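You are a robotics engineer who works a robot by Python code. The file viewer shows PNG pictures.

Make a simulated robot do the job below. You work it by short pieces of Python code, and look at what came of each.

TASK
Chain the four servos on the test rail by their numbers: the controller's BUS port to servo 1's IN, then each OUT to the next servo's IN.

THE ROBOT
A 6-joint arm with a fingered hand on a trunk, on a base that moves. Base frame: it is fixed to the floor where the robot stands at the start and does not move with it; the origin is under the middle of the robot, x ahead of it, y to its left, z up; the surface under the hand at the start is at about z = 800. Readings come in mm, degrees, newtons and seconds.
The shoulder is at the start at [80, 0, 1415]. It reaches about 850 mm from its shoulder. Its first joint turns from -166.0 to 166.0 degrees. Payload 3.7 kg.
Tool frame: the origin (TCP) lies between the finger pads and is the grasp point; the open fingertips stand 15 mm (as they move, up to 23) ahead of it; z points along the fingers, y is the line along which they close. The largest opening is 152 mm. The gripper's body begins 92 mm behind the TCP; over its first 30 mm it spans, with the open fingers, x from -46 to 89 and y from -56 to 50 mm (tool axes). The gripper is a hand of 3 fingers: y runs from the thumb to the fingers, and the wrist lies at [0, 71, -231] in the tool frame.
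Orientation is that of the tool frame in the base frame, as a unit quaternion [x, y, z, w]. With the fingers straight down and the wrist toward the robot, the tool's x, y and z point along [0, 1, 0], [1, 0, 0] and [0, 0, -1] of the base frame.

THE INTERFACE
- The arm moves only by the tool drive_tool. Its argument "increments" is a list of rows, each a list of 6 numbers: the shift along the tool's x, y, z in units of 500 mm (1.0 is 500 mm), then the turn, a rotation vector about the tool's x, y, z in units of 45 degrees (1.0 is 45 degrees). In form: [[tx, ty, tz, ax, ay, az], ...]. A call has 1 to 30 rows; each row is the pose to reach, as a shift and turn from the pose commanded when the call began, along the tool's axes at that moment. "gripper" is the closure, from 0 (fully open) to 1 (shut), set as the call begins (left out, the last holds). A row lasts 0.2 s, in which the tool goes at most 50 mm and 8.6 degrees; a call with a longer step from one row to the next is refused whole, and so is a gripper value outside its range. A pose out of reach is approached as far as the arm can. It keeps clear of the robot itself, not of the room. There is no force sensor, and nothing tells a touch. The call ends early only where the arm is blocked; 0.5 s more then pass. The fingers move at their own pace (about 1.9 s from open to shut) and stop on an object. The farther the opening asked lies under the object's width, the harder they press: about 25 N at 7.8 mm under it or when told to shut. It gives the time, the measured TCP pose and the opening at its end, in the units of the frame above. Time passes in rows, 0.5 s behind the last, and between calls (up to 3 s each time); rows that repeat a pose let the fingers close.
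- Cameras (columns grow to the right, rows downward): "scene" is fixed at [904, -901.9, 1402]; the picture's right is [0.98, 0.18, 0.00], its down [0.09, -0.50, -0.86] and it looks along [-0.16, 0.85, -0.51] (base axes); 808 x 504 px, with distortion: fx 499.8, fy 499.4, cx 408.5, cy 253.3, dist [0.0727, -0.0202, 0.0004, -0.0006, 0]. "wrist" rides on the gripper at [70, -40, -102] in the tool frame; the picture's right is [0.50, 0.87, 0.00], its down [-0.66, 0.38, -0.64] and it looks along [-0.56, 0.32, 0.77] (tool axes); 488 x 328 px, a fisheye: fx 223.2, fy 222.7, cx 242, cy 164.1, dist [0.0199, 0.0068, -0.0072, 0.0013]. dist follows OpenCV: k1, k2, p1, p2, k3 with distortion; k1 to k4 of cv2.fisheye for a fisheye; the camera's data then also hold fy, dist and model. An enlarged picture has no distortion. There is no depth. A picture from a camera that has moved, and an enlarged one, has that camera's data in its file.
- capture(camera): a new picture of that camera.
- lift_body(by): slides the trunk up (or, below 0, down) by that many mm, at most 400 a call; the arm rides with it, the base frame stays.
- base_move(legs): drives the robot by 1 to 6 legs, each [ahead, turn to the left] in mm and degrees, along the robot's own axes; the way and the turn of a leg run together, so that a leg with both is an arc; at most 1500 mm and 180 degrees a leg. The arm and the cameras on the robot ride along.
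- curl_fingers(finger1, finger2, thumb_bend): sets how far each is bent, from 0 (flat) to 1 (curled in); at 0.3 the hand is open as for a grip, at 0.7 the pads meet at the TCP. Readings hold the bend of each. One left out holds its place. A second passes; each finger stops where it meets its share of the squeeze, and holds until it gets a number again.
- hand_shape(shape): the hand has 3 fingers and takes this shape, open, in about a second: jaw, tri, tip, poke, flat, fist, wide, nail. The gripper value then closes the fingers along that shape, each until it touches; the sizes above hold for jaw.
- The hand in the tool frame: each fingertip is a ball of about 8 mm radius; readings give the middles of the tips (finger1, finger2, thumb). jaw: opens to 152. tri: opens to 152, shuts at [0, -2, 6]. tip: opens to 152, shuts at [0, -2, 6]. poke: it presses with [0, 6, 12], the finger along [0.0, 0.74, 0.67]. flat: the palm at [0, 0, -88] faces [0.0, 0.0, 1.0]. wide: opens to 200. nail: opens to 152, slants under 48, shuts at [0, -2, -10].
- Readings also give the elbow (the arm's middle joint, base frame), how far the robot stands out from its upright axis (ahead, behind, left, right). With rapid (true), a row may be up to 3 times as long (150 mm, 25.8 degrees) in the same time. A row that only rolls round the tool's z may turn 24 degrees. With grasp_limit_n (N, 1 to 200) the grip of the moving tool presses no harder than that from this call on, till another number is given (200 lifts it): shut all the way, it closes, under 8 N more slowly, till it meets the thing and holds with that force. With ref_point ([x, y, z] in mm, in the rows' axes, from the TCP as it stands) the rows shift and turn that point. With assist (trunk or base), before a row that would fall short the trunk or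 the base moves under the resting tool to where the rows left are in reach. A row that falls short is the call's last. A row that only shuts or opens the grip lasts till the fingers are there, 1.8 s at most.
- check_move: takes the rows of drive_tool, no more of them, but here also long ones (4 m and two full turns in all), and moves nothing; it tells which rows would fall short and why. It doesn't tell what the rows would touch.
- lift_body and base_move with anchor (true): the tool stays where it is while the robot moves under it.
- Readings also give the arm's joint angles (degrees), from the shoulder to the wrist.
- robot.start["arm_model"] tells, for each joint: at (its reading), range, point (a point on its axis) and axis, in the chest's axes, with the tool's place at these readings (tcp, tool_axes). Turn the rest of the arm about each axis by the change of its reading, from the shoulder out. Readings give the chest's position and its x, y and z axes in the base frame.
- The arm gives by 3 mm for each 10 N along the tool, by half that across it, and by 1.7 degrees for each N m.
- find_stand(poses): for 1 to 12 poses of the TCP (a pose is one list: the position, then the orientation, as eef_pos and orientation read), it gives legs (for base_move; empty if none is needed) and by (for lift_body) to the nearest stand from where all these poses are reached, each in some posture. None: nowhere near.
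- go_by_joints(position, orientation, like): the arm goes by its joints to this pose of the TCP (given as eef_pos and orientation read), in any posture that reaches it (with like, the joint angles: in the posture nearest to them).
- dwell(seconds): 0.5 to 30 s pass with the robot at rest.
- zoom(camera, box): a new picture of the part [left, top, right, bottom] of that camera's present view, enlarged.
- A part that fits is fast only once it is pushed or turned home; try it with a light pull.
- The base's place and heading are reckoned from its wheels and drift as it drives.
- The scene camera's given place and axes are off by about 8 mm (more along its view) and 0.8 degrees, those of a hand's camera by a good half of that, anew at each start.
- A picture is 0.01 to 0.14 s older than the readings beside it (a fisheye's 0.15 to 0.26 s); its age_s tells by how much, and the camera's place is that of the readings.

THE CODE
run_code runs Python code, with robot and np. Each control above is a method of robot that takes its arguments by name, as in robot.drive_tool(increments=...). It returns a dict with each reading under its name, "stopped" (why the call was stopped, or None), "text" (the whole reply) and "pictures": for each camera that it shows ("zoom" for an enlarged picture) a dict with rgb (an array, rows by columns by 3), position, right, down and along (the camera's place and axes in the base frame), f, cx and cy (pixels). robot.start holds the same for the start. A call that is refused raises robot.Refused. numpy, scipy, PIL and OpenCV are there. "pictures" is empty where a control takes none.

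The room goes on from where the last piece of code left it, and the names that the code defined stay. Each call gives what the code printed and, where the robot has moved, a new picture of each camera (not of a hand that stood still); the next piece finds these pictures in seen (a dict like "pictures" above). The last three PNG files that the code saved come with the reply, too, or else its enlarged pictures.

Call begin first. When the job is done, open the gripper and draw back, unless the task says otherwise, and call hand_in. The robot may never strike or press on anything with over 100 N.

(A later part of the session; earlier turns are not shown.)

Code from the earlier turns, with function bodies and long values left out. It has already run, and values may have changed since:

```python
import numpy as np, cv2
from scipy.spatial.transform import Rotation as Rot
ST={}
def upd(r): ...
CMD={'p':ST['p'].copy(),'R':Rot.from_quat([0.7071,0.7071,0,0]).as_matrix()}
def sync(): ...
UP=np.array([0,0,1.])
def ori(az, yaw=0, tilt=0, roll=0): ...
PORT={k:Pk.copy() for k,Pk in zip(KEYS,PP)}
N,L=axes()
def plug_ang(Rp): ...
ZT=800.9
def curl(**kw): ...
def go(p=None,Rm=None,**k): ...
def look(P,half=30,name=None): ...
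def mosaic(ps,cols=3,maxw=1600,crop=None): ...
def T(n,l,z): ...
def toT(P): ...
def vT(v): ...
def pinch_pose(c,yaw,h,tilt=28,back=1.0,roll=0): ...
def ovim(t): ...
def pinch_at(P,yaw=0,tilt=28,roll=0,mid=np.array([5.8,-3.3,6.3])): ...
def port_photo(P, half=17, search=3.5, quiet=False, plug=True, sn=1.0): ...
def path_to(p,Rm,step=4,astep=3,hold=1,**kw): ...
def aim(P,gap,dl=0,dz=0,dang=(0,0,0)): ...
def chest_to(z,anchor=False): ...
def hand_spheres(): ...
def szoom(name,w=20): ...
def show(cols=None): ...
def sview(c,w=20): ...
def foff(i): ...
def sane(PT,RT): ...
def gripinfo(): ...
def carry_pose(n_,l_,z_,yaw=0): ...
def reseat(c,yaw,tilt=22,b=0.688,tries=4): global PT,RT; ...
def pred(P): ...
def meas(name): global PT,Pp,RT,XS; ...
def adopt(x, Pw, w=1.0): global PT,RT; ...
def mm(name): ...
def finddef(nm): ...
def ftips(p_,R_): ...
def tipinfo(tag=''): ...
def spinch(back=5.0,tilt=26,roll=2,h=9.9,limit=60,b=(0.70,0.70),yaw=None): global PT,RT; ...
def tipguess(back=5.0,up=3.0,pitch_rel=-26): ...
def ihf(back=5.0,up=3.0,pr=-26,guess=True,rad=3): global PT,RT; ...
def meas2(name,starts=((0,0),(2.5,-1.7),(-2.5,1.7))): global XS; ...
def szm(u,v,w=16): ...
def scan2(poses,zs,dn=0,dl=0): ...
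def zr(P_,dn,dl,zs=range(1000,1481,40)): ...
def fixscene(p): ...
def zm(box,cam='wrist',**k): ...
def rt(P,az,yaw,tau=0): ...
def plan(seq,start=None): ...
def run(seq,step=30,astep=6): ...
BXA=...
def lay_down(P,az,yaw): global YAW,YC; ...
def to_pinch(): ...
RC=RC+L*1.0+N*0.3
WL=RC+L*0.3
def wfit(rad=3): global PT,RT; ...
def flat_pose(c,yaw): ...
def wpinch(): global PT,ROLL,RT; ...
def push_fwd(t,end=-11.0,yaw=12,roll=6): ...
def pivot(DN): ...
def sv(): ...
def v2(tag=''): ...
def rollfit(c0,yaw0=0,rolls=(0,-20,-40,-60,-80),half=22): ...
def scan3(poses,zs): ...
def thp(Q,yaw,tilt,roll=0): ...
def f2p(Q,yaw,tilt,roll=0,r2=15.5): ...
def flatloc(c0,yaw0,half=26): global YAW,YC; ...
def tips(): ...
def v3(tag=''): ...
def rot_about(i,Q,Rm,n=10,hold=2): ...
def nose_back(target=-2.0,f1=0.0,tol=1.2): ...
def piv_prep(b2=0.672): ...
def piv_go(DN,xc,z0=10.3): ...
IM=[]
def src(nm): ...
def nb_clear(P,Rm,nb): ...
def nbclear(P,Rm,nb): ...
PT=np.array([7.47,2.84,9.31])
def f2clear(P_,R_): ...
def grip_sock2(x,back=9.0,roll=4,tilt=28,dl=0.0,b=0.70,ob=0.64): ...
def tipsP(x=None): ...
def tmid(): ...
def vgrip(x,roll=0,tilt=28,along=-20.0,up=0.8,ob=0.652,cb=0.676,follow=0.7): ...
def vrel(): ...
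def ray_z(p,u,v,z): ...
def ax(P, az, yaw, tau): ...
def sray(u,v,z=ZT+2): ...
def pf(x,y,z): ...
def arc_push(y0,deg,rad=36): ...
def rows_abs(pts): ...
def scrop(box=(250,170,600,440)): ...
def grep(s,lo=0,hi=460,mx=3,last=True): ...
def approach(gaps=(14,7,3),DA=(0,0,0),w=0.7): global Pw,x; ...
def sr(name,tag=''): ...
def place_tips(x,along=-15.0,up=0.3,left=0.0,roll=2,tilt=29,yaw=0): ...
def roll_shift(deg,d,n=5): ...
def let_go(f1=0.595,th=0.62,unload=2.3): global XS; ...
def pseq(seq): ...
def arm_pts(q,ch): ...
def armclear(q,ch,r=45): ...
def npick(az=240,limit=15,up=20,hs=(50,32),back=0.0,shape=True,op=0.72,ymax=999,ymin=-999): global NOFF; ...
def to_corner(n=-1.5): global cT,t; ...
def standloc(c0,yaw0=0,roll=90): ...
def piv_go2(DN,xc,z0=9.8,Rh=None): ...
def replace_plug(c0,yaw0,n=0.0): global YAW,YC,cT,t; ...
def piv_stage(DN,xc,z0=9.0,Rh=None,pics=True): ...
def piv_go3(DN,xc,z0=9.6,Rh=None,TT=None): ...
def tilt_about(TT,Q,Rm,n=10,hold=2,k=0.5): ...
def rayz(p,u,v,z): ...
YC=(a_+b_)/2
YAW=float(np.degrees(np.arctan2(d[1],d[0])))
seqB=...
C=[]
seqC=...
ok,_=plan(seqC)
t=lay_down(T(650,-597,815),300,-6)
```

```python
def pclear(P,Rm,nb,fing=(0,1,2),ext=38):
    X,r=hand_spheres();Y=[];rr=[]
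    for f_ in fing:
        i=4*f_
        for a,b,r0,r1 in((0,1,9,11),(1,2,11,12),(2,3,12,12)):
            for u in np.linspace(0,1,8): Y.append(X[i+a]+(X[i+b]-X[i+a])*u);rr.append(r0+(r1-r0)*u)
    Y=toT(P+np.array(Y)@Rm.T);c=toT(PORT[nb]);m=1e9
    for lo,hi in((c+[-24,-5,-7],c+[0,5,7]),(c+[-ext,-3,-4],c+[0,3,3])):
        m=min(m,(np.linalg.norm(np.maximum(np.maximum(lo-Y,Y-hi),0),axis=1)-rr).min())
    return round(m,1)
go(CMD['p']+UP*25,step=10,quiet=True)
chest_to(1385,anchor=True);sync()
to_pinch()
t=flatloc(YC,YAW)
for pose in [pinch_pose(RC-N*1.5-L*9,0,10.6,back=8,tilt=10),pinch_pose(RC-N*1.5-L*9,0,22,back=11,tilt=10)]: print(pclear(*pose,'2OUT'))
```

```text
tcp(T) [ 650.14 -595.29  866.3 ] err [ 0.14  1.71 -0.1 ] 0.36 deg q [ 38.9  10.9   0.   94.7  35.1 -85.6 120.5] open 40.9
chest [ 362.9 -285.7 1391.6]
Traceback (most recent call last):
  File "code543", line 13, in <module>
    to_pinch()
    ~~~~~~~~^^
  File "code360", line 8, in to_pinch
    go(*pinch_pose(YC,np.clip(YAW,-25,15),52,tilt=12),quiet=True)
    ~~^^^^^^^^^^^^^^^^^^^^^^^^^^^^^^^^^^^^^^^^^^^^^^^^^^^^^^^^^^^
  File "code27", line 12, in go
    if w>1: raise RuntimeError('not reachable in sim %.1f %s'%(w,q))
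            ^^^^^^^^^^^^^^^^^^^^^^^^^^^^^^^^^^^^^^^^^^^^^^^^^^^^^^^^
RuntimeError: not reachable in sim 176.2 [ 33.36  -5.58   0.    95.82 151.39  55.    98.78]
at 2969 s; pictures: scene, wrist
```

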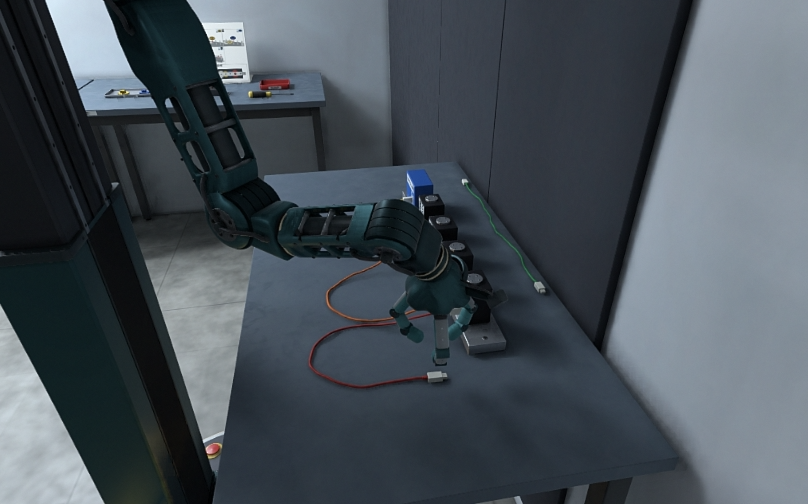

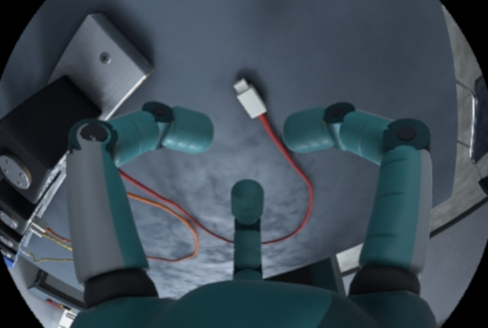

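```python
P_=T(645,-610,858)
seq=[rt(P_,300,50,10),rt(P_,300,110,16),rt(P_,300,160,16),pinch_pose(YC,-4,52,tilt=12)]
ok,_=plan(seq);print(ok)
if ok:
    run(seq,astep=8)
    to_pinch()
    t=flatloc(YC,YAW)
    for pose in [pinch_pose(RC-N*1.5-L*9,0,10.6,back=8,tilt=10),pinch_pose(RC-N*1.5-L*9,0,22,back=11,tilt=10)]: print(pclear(*pose,'2OUT'))
```

```text
[ 645 -610  858] err 0.0 [  42   16    0   85   38 -111   66] clear 41
[ 645 -610  858] err 36.1 [  34   14    0   84    7 -115    8] clear 62
[ 645 -610  858] err 36.7 [  26   14    0   87  -25 -115  -42] clear 52
[ 655 -602  861] err 0.0 [  23   12    0   92  -36 -100  -82] clear 69
False
at 2969 s; pictures: none, as the robot has not moved
```

```python
P_=T(645,-612,858)
seq=[rt(P_,300,50,16),rt(P_,300,105,27),rt(P_,300,160,27),pinch_pose(YC,-4,52,tilt=12)]
ok,_=plan(seq);print(ok)
if ok:
    run(seq,astep=8)
    to_pinch()
    t=flatloc(YC,YAW)
    for pose in [pinch_pose(RC-N*1.5-L*9,0,10.6,back=8,tilt=10),pinch_pose(RC-N*1.5-L*9,0,22,back=11,tilt=10)]: print(pclear(*pose,'2OUT'))
```

```text
[ 645 -612  858] err 0.0 [  43   12    0   90   39 -107   62] clear 41
[ 645 -612  858] err 6.8 [  36   10    0   94   11 -115   10] clear 66
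[ 645 -612  858] err 8.5 [  26    8    0   96  -24 -110  -37] clear 56
[ 655 -602  861] err 0.0 [  23   12    0   92  -36 -100  -82] clear 70
False
at 2969 s; pictures: none, as the robot has not moved
```

```python
P_=T(650,-615,852)
seq=[rt(P_,300,50,18),rt(P_,300,100,31),rt(P_,300,130,33),rt(P_,300,165,28),pinch_pose(YC,-4,52,tilt=12)]
ok,_=plan(seq);print(ok)
if ok:
    run(seq,astep=8)
    to_pinch()
    t=flatloc(YC,YAW)
    for pose in [pinch_pose(RC-N*1.5-L*9,0,10.6,back=8,tilt=10),pinch_pose(RC-N*1.5-L*9,0,22,back=11,tilt=10)]: print(pclear(*pose,'2OUT'))
```

```text
[ 650 -615  852] err 0.0 [  44   12    0   89   39 -105   59] clear 41
[ 650 -615  852] err 0.0 [  38    8    0   94   14 -111   13] clear 62
[ 650 -615  852] err 0.0 [  32    7    0   96   -5 -110  -12] clear 56
[ 650 -615  852] err 0.0 [  25    8    0   95  -26 -106  -40] clear 54
[ 655 -602  861] err 0.0 [  23   12    0   92  -36 -100  -82] clear 66
True
tips [[23.8, 15.0, 7.1], [-99.5, 56.7, -13.7], [0.2, -27.1, 6.4]] [0.6, 0.01, 0.6]
plug-RC [-70.18 -43.93   5.27] on table [-70.32 -43.93   5.5 ] [-3.62 -0.27 -0.83] score 206
12.0
15.4
at 2981 s; pictures: scene, wrist, 4560_zoom.png
```

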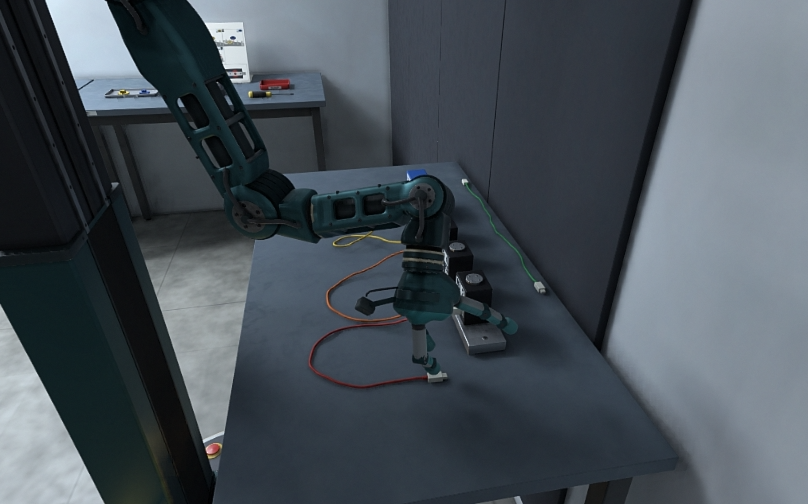

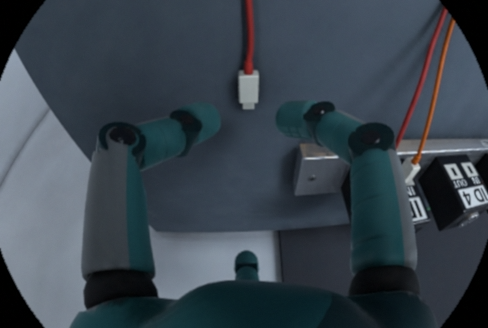

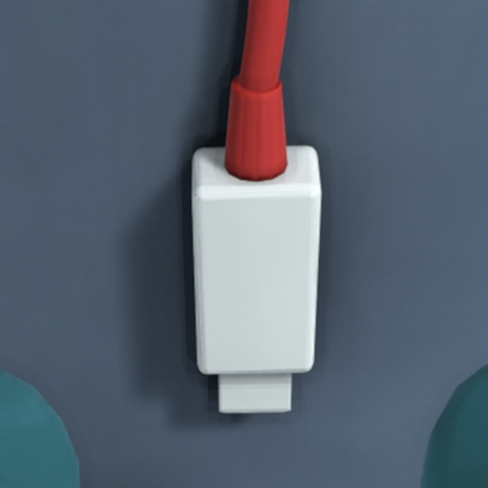

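```python
to_corner(n=-1.5)
print(pclear(ST['p'],ST['R'],'2OUT'))
```

```text
plug-RC [-70.1  -43.94   5.12] on table [-70.33 -43.94   5.5 ] [-3.63 -0.39 -0.82] score 205
tips [[14.2, 7.9, 4.9], [-99.5, 56.7, -13.7], [0.5, -16.6, 7.3]] [0.66, 0.01, 0.67]
 [13.6  7.4  4.8] [  0.1 -17.    7.6] [0.67, 0.01, 0.67] d 28.0 roll 5.6 yaw -3.6 z [np.float64(13.5), np.float64(10.8)] [-1.07 -1.08  0.21]
plug-RC [-70.23 -44.15   7.79] [-4.05  5.89 -2.87] score 118
plug-RC [-28.37 -10.61   6.34] [ 9.99 10.44 -1.58] score 129
(array([-3.8 , -2.53,  0.51]), array([ 0.05,  0.56, -0.06]))
tips [[31.9, 19.4, 5.8], [-99.5, 56.7, -13.7], [-0.1, -23.3, 5.6]] [0.55, 0.01, 0.62]
plug-RC [ -2.26 -12.74   5.46] on table [ -2.29 -12.73   5.5 ] [ 5.94  1.59 -0.65] score 59
10.2
at 2997 s; pictures: scene, wrist, m388.png
```

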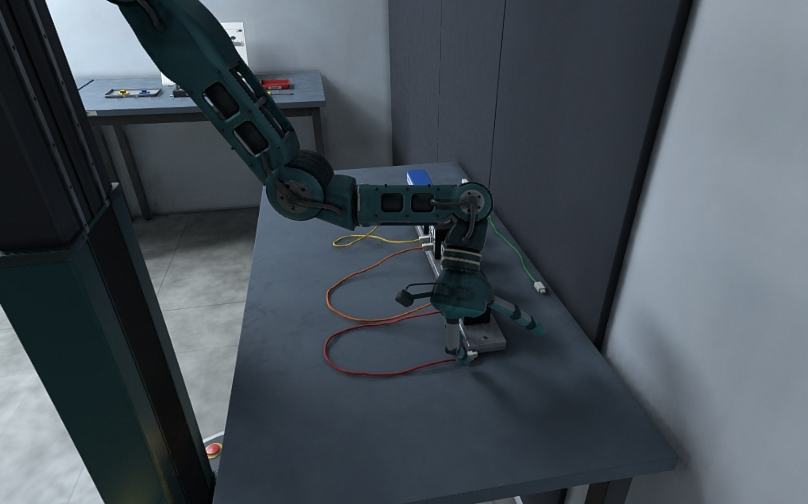

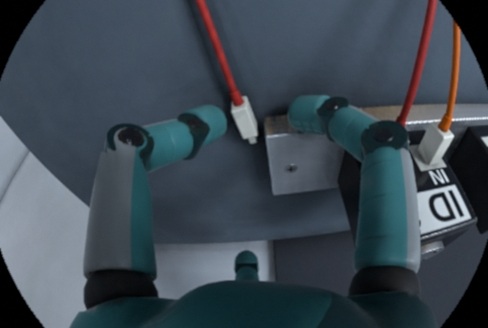

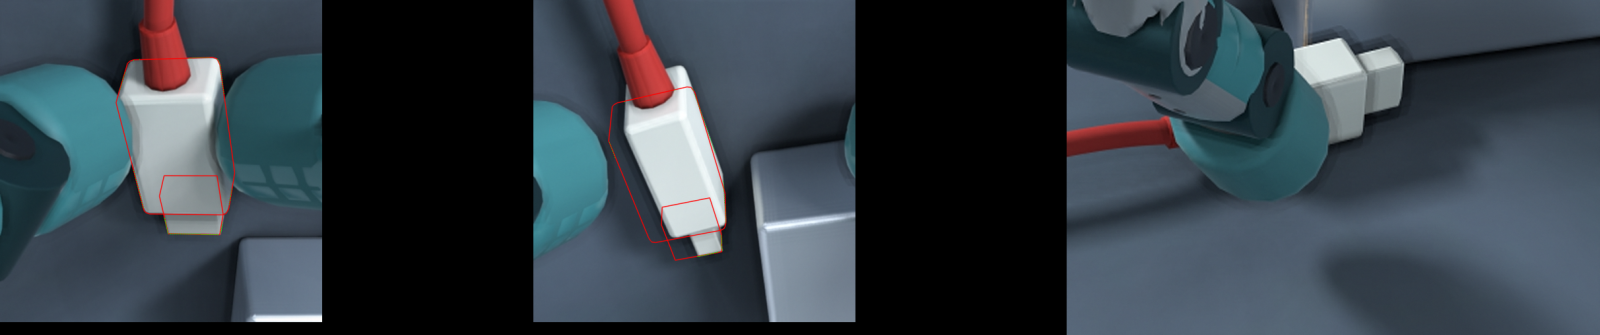

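```python
c0=YC.copy();c0[2]=ZT+7
t=standloc(c0,8,85)
upd(robot.dwell(seconds=1.0))
t=standloc(t[1],plug_ang(t[2])[0],85)
mosaic([ovim(t),sview(t[1],14)],2,1400)
```

```text
plug (n,x,z) [-4.8 11.5  4.7] [ 8.8  91.11  1.6 ] score 163
plug (n,x,z) [-5.1 11.5  5.2] [ 8.75 90.8   1.27] score 170
at 2998 s; pictures: scene, wrist, m389.png
```

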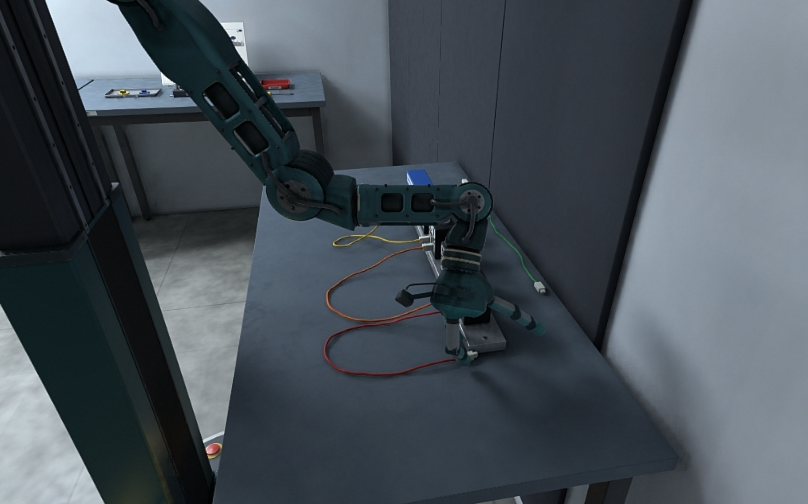

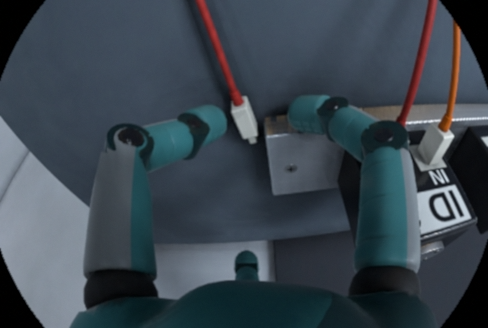

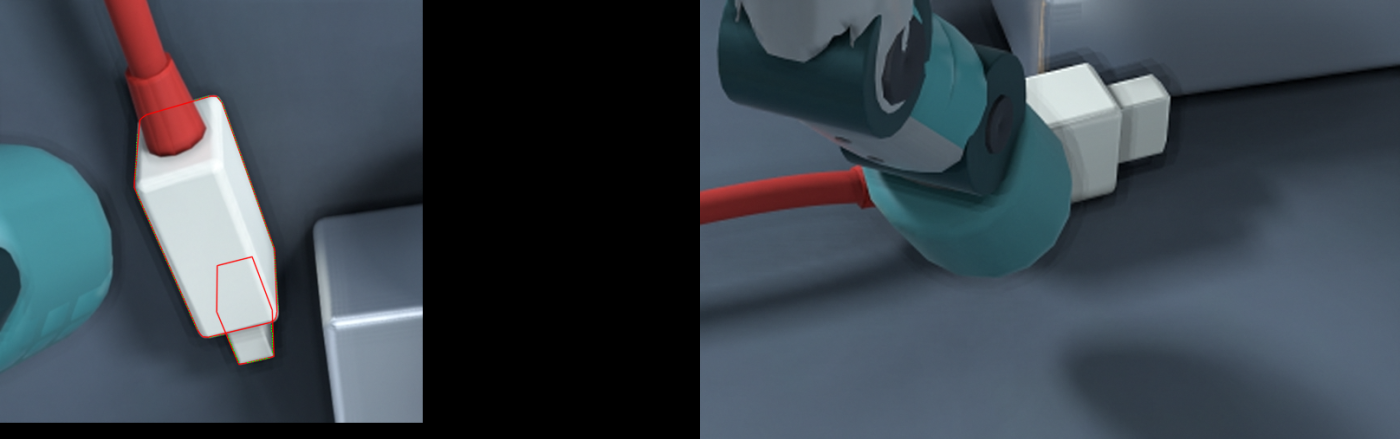

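```python
pc=t[0];d=t[1]-pc['position'];YC=pc['position']+d*(ZT+7-pc['position'][2])/d[2];YAW=plug_ang(t[2])[0];print(vT(YC-WL),YAW)
go(CMD['p']+UP*8-N*4,step=4,quiet=True)
curl(finger1=0.615,thumb_bend=0.615)
ROLL=90
spinch(back=8.5,tilt=29,roll=1,b=(0.69,0.695),yaw=6)
A=[];B=[];v3('pinched');mosaic(A+B,2,1000)
```

```text
[ -6.49 -11.27   7.  ] 8.75498160138875
tips [[22.1, 13.4, 6.3], [-99.5, 56.7, -13.7], [0.3, -25.2, 6.2]] [0.61, 0.01, 0.61]
tips [[16.9, 9.5, 6.0], [-99.5, 56.7, -13.7], [0.3, -20.6, 5.8]] [0.64, 0.01, 0.64]
open [16.9  9.5  6. ] [  0.3 -20.6   5.8] [0.64, 0.01, 0.64] d 34.4 roll 1.2 yaw 4.5 z [np.float64(10.0), np.float64(9.3)] [ 0.29 -1.27  1.16]
tips [[8.3, 4.4, 5.9], [-99.5, 56.7, -13.7], [0.6, -14.4, 9.4]] [0.69, 0.01, 0.7]
closed [8.3 4.4 5.9] [  0.6 -14.4   9.4] [0.69, 0.01, 0.7] d 20.6 roll 13.1 yaw 3.7 z [np.float64(13.7), np.float64(9.1)] [ 0.18 -1.55  2.56]
later [8.3 4.4 5.9] [  0.6 -14.4   9.4] [0.69, 0.01, 0.7] d 20.6 roll 13.2 yaw 3.7 z [np.float64(14.0), np.float64(9.2)] [ 0.25 -1.36  2.76]
pinched tips (n,x,z) [[-14.2, 5.9, 14.0], [81.4, 6.4, 88.9], [-12.9, 26.0, 9.2]] [ 0.25 -1.36  2.76] [0.69, 0.01, 0.7]
at 3006 s; pictures: scene, wrist, m390.png
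```

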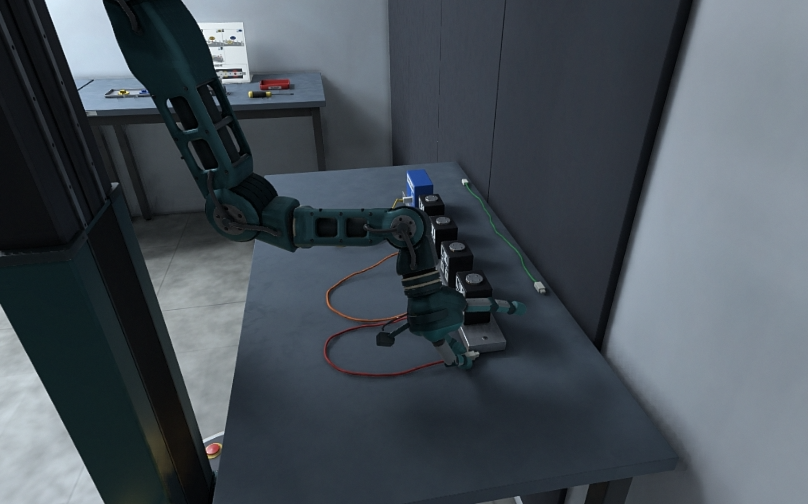

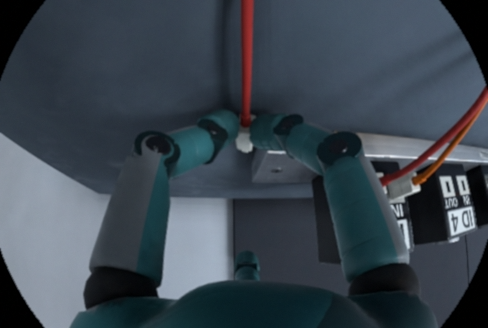

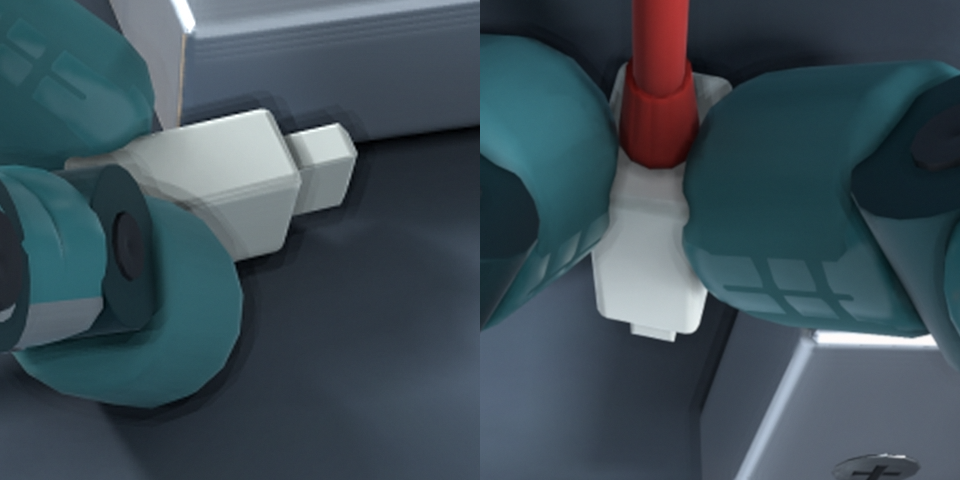

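```python
path_to(CMD['p']-N*14+UP*6-L*2,CMD['R'],step=3,hold=1)
path_to(CMD['p']-N*22+UP*6,CMD['R'],step=4,hold=2);upd(robot.dwell(seconds=0.6));tipinfo('back')
t=ihf(8.5,3.5,pr=-27)
c=ST['p']+ST['R']@PT
mosaic([ovim(t),sview(c,12)['rgb'][14:494,164:644]],cols=2,maxw=1000)
print(np.degrees(Rot.from_matrix(carry_pose(680,-560,850)[1]@ori(150,0,0,0).T).as_rotvec())@np.c_[N,L,UP])
```

```text
back [7.  3.9 4.5] [  0.1 -16.1  11.5] [0.71, 0.01, 0.7] d 22.3 roll 22.3 yaw 5.4 z [np.float64(25.6), np.float64(17.2)] [ 1.53 -0.19  0.76]
plug [ 678.82 -571.85  816.11] [  3.85 110.62   0.04] score 40 [ 1.48 -3.01 16.91]
tips in plug frame (along, up) [[-7.4, 6.8], [-6.9, 6.2]] [7.  3.9 4.5] [  0.1 -16.1  11.5]
[-18.66 -28.11   6.8 ]
at 3010 s; pictures: scene, wrist, m391.png
```

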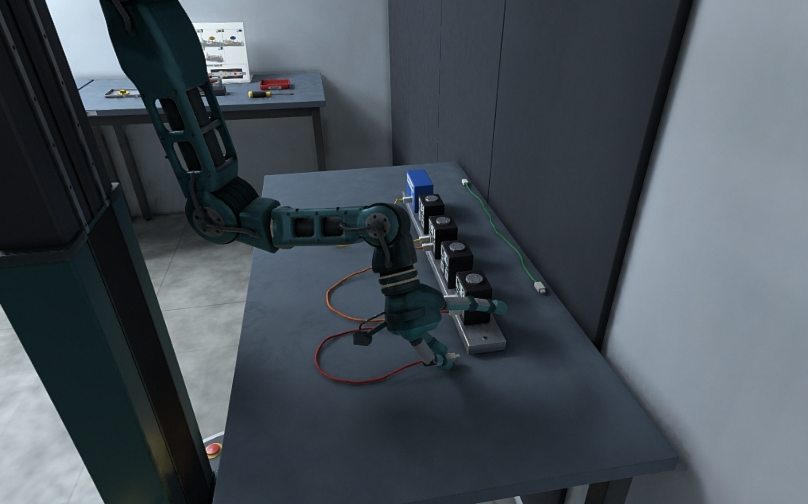

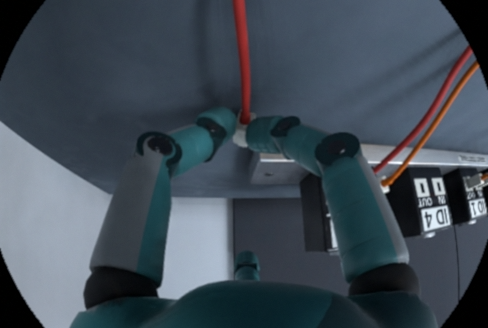

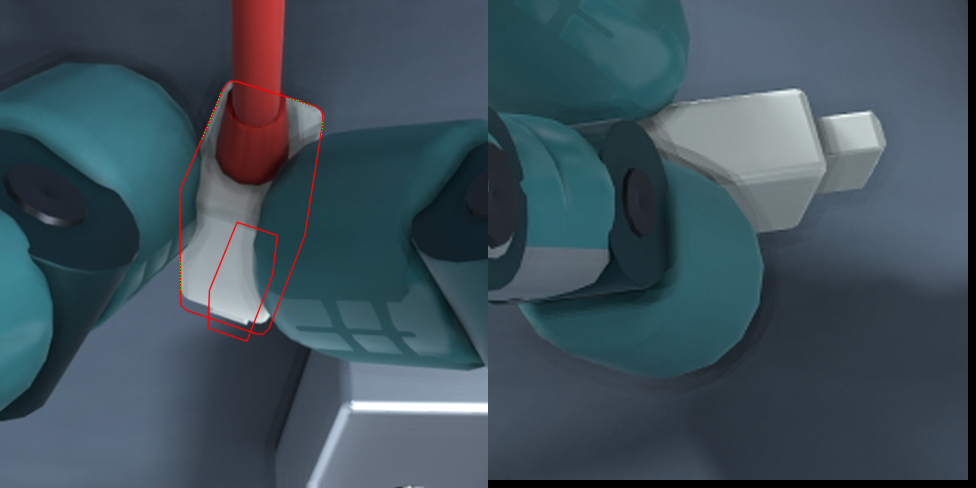

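```python
c=toT(ST['p']+ST['R']@PT)
path_to(*carry_pose(c[0]-6,c[1]-6,ZT+13),step=3,astep=3,hold=2);upd(robot.dwell(seconds=0.5));tipinfo('upright')
t=ihf(guess=False)
c=ST['p']+ST['R']@PT
X,r=hand_spheres();print([round((ST['p']+ST['R']@X[i])[2]-ZT,1) for i in (0,1,2,8,9,10)])
mosaic([ovim(t),sview(c,12)['rgb'][14:494,164:644]],cols=2,maxw=1000)
```

```text
upright [6.3 3.8 4.4] [  0.4 -17.2  11.1] [0.71, 0.01, 0.7] d 22.8 roll 2.1 yaw -2.1 z [np.float64(21.2), np.float64(20.4)] [ 0.1  -0.3   0.92]
plug [ 673.13 -577.9   815.16] [-2.16 93.69 -4.47] score 68 [ 1.2  -2.67 16.67]
tips in plug frame (along, up) [[-8.1, 5.6], [-8.0, 6.3]] [6.3 3.8 4.4] [  0.4 -17.2  11.1]
[np.float64(21.2), np.float64(23.7), np.float64(29.5), np.float64(20.4), np.float64(38.8), np.float64(60.5)]
at 3013 s; pictures: scene, wrist, m392.png
```

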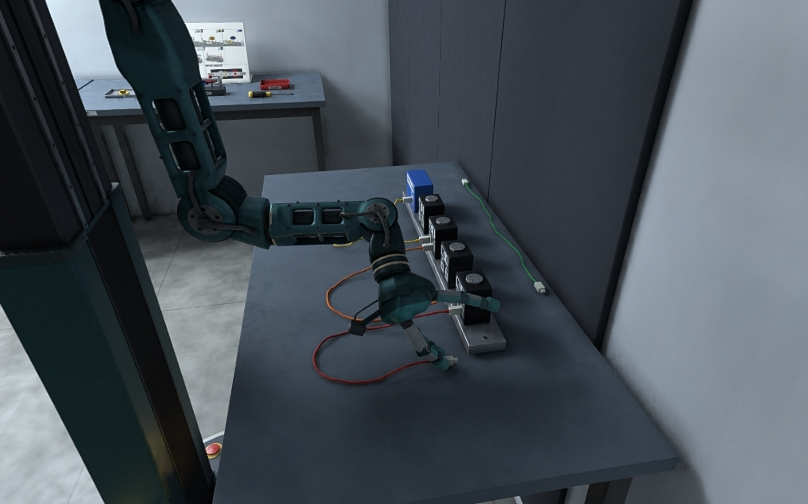

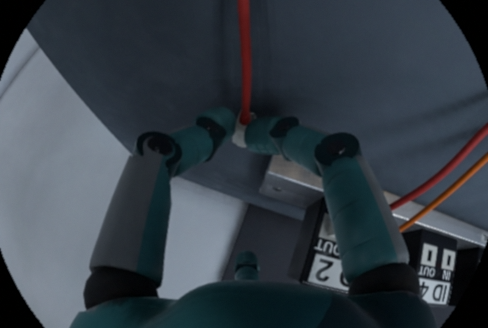

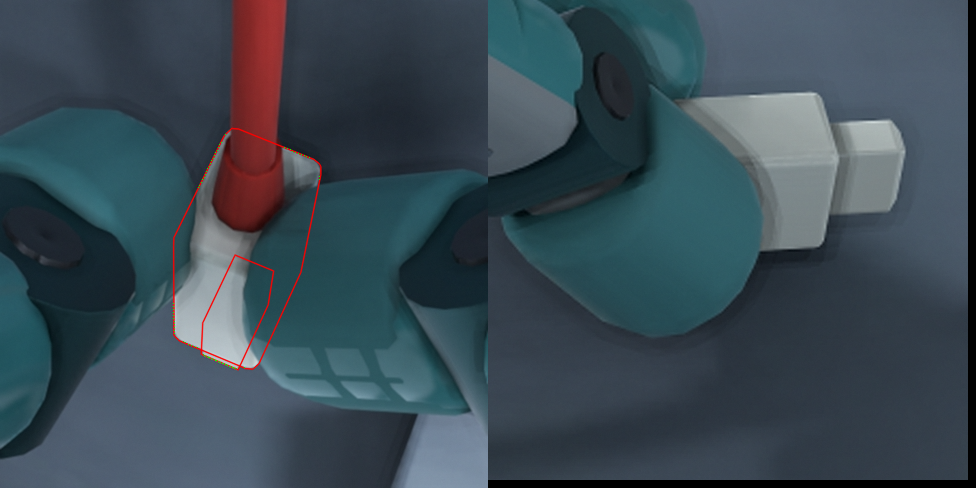

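```python
c=toT(ST['p']+ST['R']@PT)
path_to(*carry_pose(c[0],c[1],ZT+6.3),step=2,astep=2,hold=2);upd(robot.dwell(seconds=0.5));tipinfo('down')
curl(finger1=0.62,thumb_bend=0.62);upd(robot.dwell(seconds=0.5))
path_to(CMD['p']+UP*12,CMD['R'],step=4,hold=0)
c0=T(c[0],c[1],ZT+7)
go(*pinch_at(c0+UP*20-N*8,0,26,2),step=5,astep=5,hold=2,quiet=True);upd(robot.dwell(seconds=0.5))
t=standloc(c0,0,85)
mosaic([ovim(t),sview(t[1],12)['rgb'][14:494,164:644]],cols=2,maxw=1000)
```

```text
down [6.3 3.8 4.4] [  0.4 -17.2  11.1] [0.71, 0.01, 0.7] d 22.8 roll -1.6 yaw 0.1 z [np.float64(13.5), np.float64(14.1)] [ 0.76 -1.06  1.54]
tips [[17.4, 11.1, 5.1], [-99.5, 56.7, -13.7], [-0.7, -26.2, 7.8]] [0.64, 0.01, 0.62]
plug (n,x,z) [-46.4  24.6   6.3] [ 8.14 89.74 -0.17] score 187
at 3020 s; pictures: scene, wrist, m393.png
```

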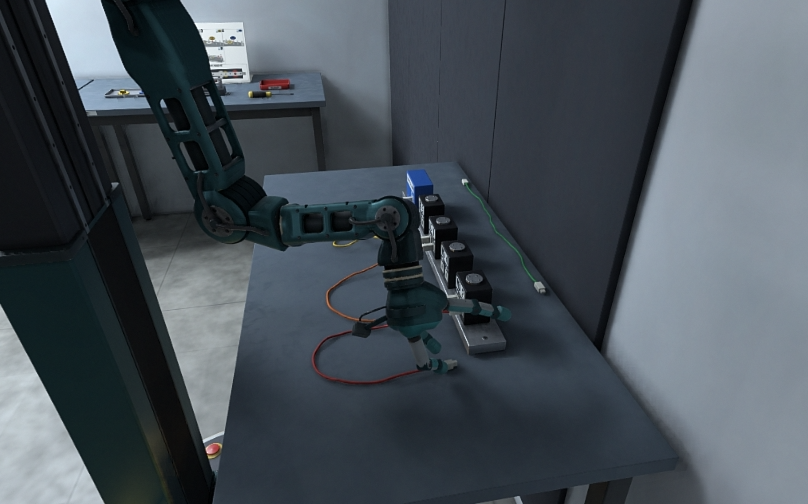

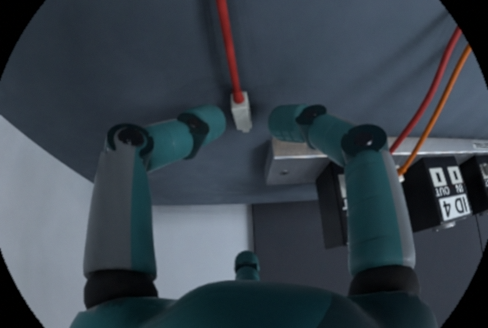

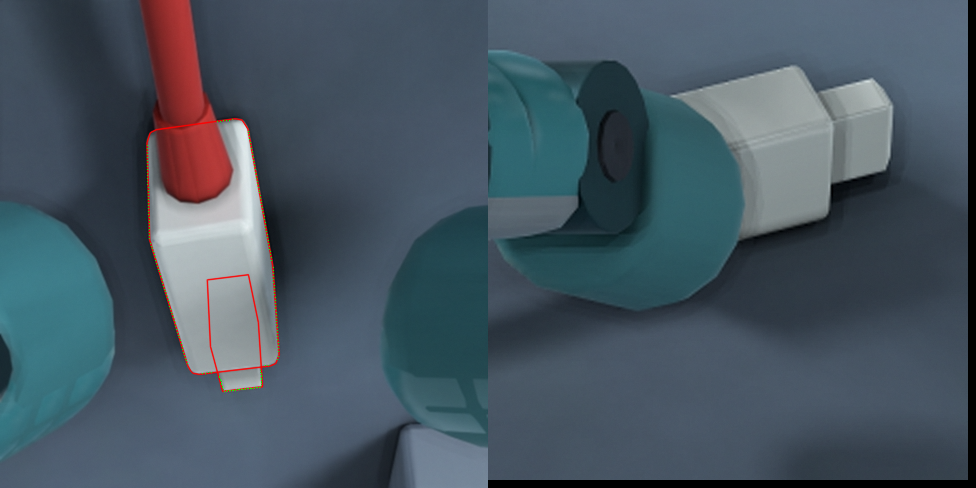

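```python
pc=t[0];d=t[1]-pc['position'];YC=pc['position']+d*(ZT+7-pc['position'][2])/d[2];YAW=plug_ang(t[2])[0];print(vT(YC-WL),YAW)
spinch(back=8.0,tilt=29,roll=1,h=9.2,b=(0.688,0.68),yaw=YAW)
path_to(CMD['p']+UP*8,CMD['R'],step=3,hold=2);upd(robot.dwell(seconds=1.5));tipinfo('lifted')
t=ihf(8.0,3.0,pr=-29)
c=ST['p']+ST['R']@PT
mosaic([ovim(t),sview(c,12)['rgb'][14:494,164:644]],cols=2,maxw=1000)
```

```text
[-47.35 -24.63   7.  ] 8.142494494164652
tips [[16.9, 10.0, 5.9], [-99.5, 56.7, -13.7], [0.4, -19.8, 6.1]] [0.64, 0.01, 0.64]
open [16.9 10.   5.9] [ -0.9 -20.3   4.4] [0.64, 0.01, 0.63] d 35.2 roll -1.3 yaw 6.9 z [np.float64(10.5), np.float64(11.3)] [-0.12 -1.66  2.06]
tips [[3.8, 1.5, 3.1], [-99.5, 56.7, -13.7], [0.1, -20.0, 4.2]] [0.72, 0.01, 0.62]
closed [3.8 1.5 3.1] [  0.1 -20.    4.2] [0.72, 0.01, 0.62] d 21.8 roll 13.5 yaw -8.8 z [np.float64(14.8), np.float64(9.8)] [-0.41  0.6   0.76]
later [13.3  7.6  8.1] [  0.2 -10.9   5.8] [0.66, 0.01, 0.68] d 22.8 roll -6.2 yaw 9.6 z [np.float64(8.5), np.float64(11.0)] [-0.79 -0.65  1.06]
lifted [13.8  8.4  8.6] [ 0.7 -9.8  5.3] [0.65, 0.01, 0.68] d 22.7 roll -8.8 yaw 8.7 z [np.float64(15.8), np.float64(19.2)] [-0.55 -0.31  0.76]
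plug [ 671.95 -579.32  815.42] [12.32 75.77  0.2 ] score 80 [ 1.61  1.06 13.48]
tips in plug frame (along, up) [[-7.4, 4.4], [-8.8, 2.3]] [13.8  8.4  8.6] [ 0.7 -9.8  5.3]
at 3029 s; pictures: scene, wrist, m394.png
```

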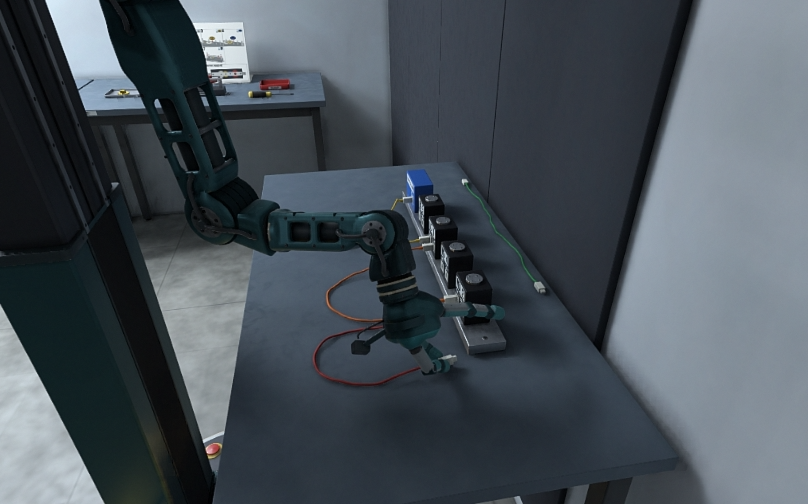

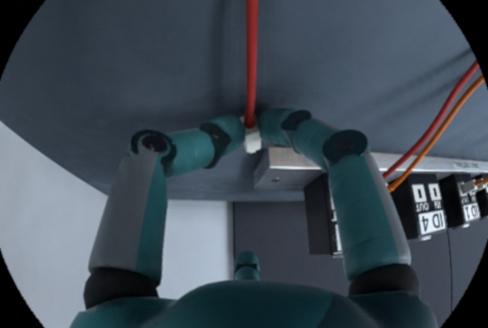

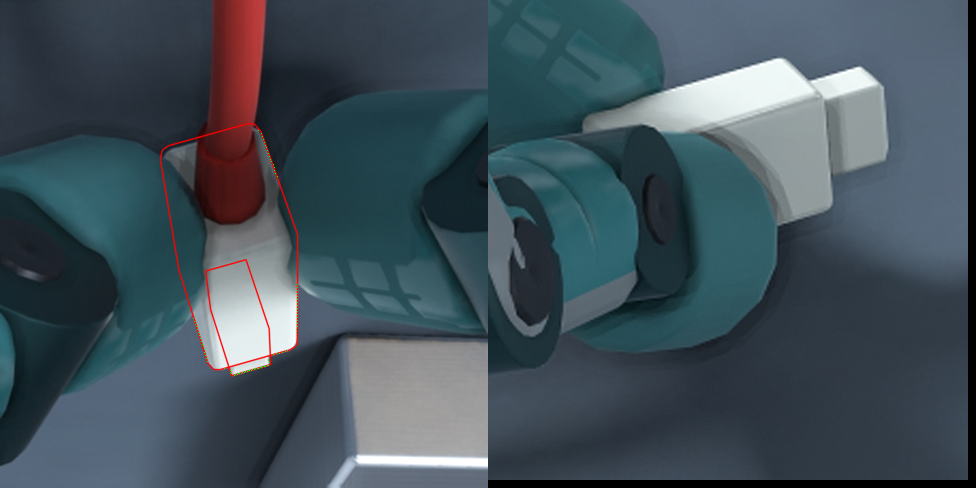

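```python
name='3IN';Pp=PORT[name].copy()
seq=[carry_pose(670,-572,845,6),carry_pose(665,-560,882,6),('c',1435),carry_pose(660,-400,886,8),carry_pose(660,-250,886,8),carry_pose(665,-140,880,4),aim(Pp,24)]
ok,s_=plan(seq);print(ok)
ok,_=plan([aim(Pp,-10)],s_)
```

```text
[ 665 -577  856] err 0.0 [ 32   7   0  97 -13 -90 -86] clear 48
[ 660 -565  893] err 0.0 [ 31   6   0 106 -14 -99 -87] clear 66
chest 1435 err 0.0 [ 31   5   0  98 -13 -90 -84]
[ 655 -405  897] err 0.0 [  2  -3   0 109 -18 -99 -60] clear 46
[ 655 -255  897] err 0.0 [ -27    2    0  102  -19 -107  -33] clear 47
[ 659 -145  891] err 0.0 [ -42   14    0   86  -17 -109  -12] clear 41
[ 675 -113  858] err 0.0 [ -44   21    0   67  -15 -100   -3] clear 7
True
[ 709 -113  858] err 0.0 [-41  27   0  58 -16 -95  -5] clear 7
at 3029 s; pictures: none, as the robot has not moved
```

```python
X,r=hand_spheres();P_,R_=aim(Pp,-8);Y=toT(P_+X@R_.T)
for i,(y,rr) in enumerate(zip(Y,r)):
    dd=[np.linalg.norm(np.maximum(np.maximum(np.array(lo)-y,y-np.array(hi)),0))-rr for lo,hi in BXA];print(i,np.round(y),round(min(dd),1),int(np.argmin(dd)))
print(BXA)
path_to(*seq[0],step=6,hold=0);path_to(*seq[1],step=8,hold=1)
chest_to(1435,anchor=True);sync();tipinfo()
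C=[]
go(*seq[3],step=15,quiet=True);C.append(scrop());tipinfo()
go(*seq[4],step=15,quiet=True);C.append(scrop());tipinfo()
mosaic(C+[look(ST['p']+ST['R']@PT,24)],3,1600)
```

```text
0 [705. -97. 851.] 8.7 1
1 [689. -83. 868.] 25.0 1
2 [671. -69. 888.] 45.4 1
3 [662. -82. 910.] 51.1 1
4 [ 800. -139.  920.] 18.1 1
5 [ 778. -139.  926.] 11.8 1
6 [ 753. -139.  935.] 20.0 1
7 [ 726. -139.  941.] 26.0 1
8 [ 704. -119.  848.] 10.1 1
9 [ 683. -138.  853.] 29.8 1
10 [ 661. -157.  861.] 51.5 1
11 [ 653. -157.  887.] 59.2 1
12 [ 652. -136.  956.] 37.6 1
13 [ 585. -119.  914.] 117.8 1
14 [ 632. -107. 1087.] 150.9 1
[((718, -558, 0), (785, 104, 820)), ((724, -510, 0), (778, -92, 903)), ((724, -40, 0), (778, 66, 897)), ((958, -2000, 0), (1200, 2000, 3000))]
tcp(T) [ 659.73 -565.75  893.  ] err [ 0.08 -0.67 -0.44] 0.26 deg q [ 31.    5.1   0.   99.  -13.3 -91.  -84.8] open 8.0
chest [ 362.1 -285.9 1428.8]
 [13.8  8.4  8.6] [ 0.7 -9.8  5.3] [0.65, 0.01, 0.68] d 22.7 roll 5.5 yaw 2.3 z [np.float64(85.1), np.float64(82.9)] [0. 0. 0.]
 [13.8  8.4  8.6] [ 0.7 -9.8  5.3] [0.65, 0.01, 0.68] d 22.7 roll 5.3 yaw 4.4 z [np.float64(88.4), np.float64(86.4)] [ 0.44 -0.74 -1.04]
 [13.8  8.4  8.6] [ 0.7 -9.8  5.3] [0.65, 0.01, 0.68] d 22.7 roll 5.3 yaw 4.4 z [np.float64(90.3), np.float64(88.3)] [-0.11 -1.01  0.86]
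at 3039 s; pictures: scene, wrist, m395.png
```

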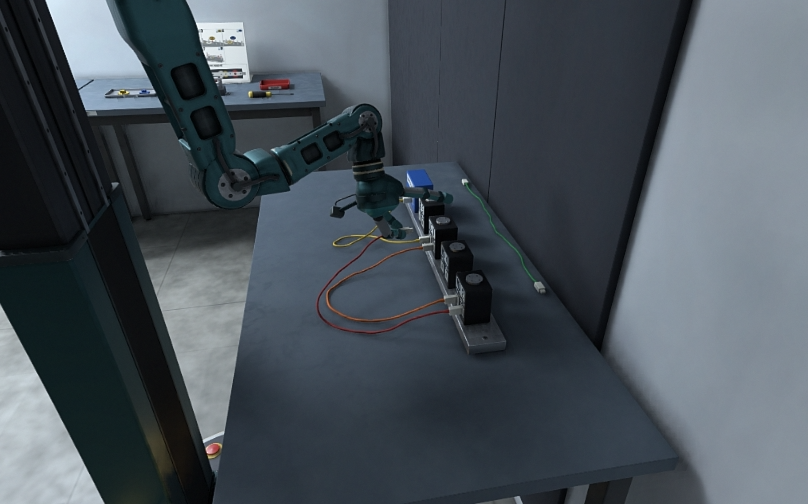

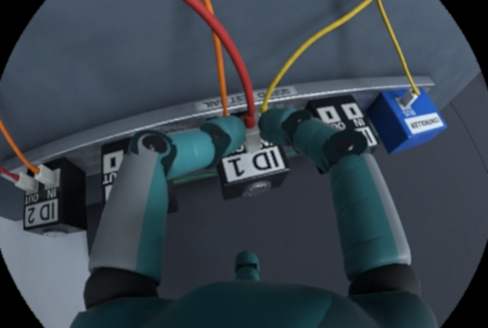

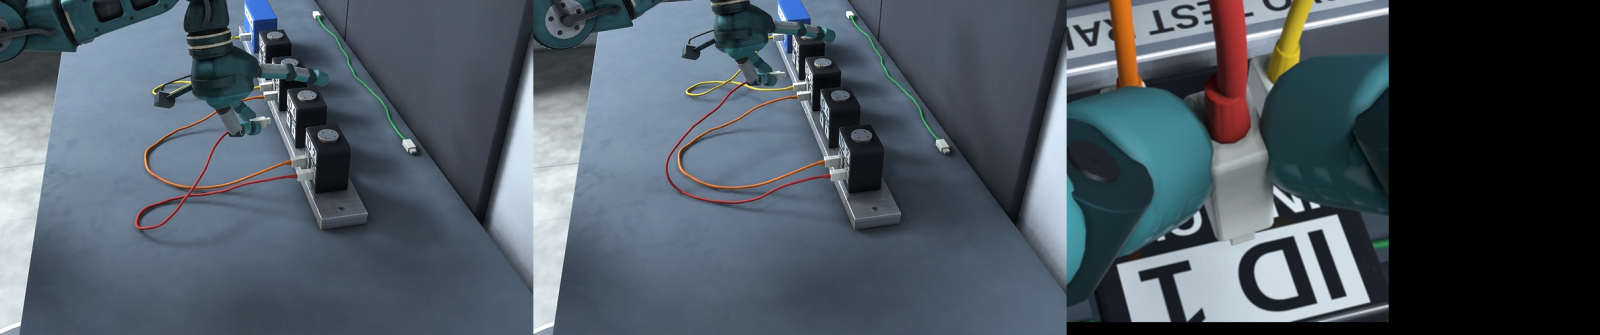

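```python
C=[]
go(*carry_pose(662,-190,892,8),step=12,quiet=True);C.append(scrop());tipinfo()
go(*carry_pose(668,-125,880,4),step=10,quiet=True);C.append(scrop());tipinfo()
mosaic(C+[look(ST['p']+ST['R']@PT,24)],3,1600)
```

```text
[13.8  8.4  8.6] [ 0.7 -9.8  5.3] [0.65, 0.01, 0.68] d 22.7 roll 5.3 yaw 4.4 z [np.float64(96.1), np.float64(94.0)] [ 0.11 -0.52  0.56]
 [13.8  8.4  8.6] [ 0.7 -9.8  5.3] [0.65, 0.01, 0.68] d 22.7 roll 5.4 yaw 0.6 z [np.float64(84.8), np.float64(82.6)] [0.01 0.28 1.26]
at 3042 s; pictures: scene, wrist, m396.png
```

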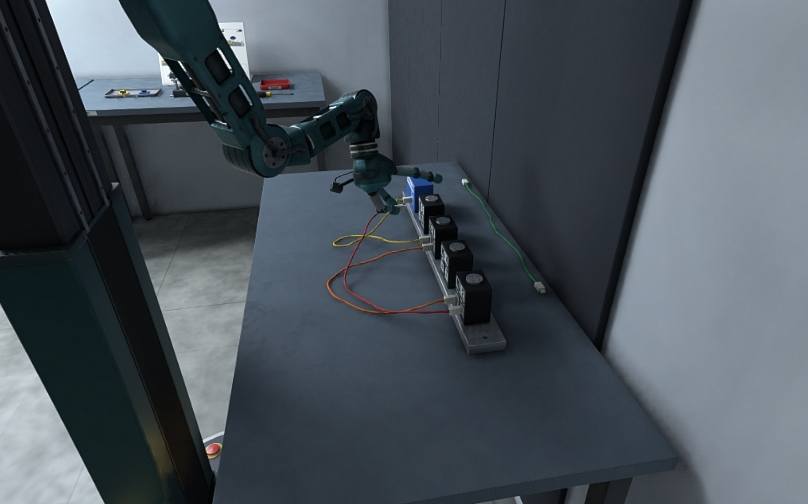

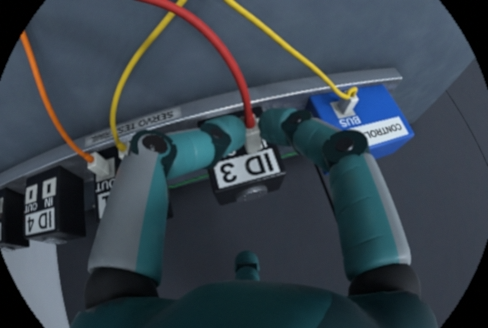

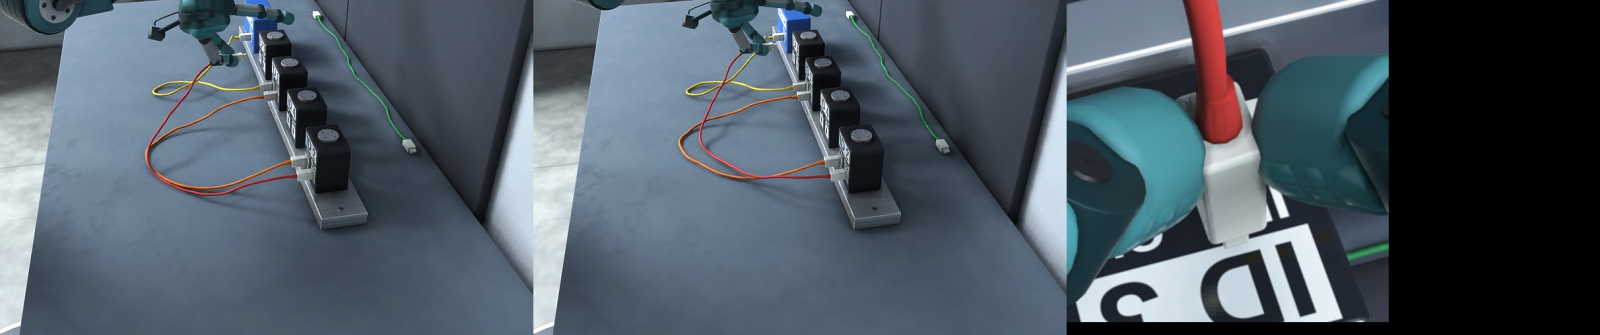

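```python
path_to(*aim(Pp,22),step=5,hold=2);upd(robot.dwell(seconds=0.6));tipinfo()
t=ihf(guess=False)
path_to(*aim(Pp,20),step=3,hold=2);upd(robot.dwell(seconds=0.6))
Pp=port_photo(PORT[name])
IM.clear();sr(name);IM.append([ovim(t)[4:484,4:484],szoom(name)['rgb'][14:494,164:644]]);show()
```

```text
[13.8  8.4  8.6] [ 0.7 -9.8  5.3] [0.65, 0.01, 0.68] d 22.7 roll 5.2 yaw -3.6 z [np.float64(49.7), np.float64(47.7)] [-0.24  0.88  0.16]
plug [ 682.91 -109.06  846.99] [ 0.41 88.77  1.12] score 62 [ 0.56  0.93 12.88]
tips in plug frame (along, up) [[-7.6, 4.1], [-9.2, 1.6]] [13.8  8.4  8.6] [ 0.7 -9.8  5.3]
port offset [-0.93 -0.8  -0.72] corr 0.93 75 med px 0.06
     [ 0.72 -0.41  1.04] [13.8, 8.4, 8.6] [0.7, -9.8, 5.3]
at 3047 s; pictures: scene, wrist, m397.png
```

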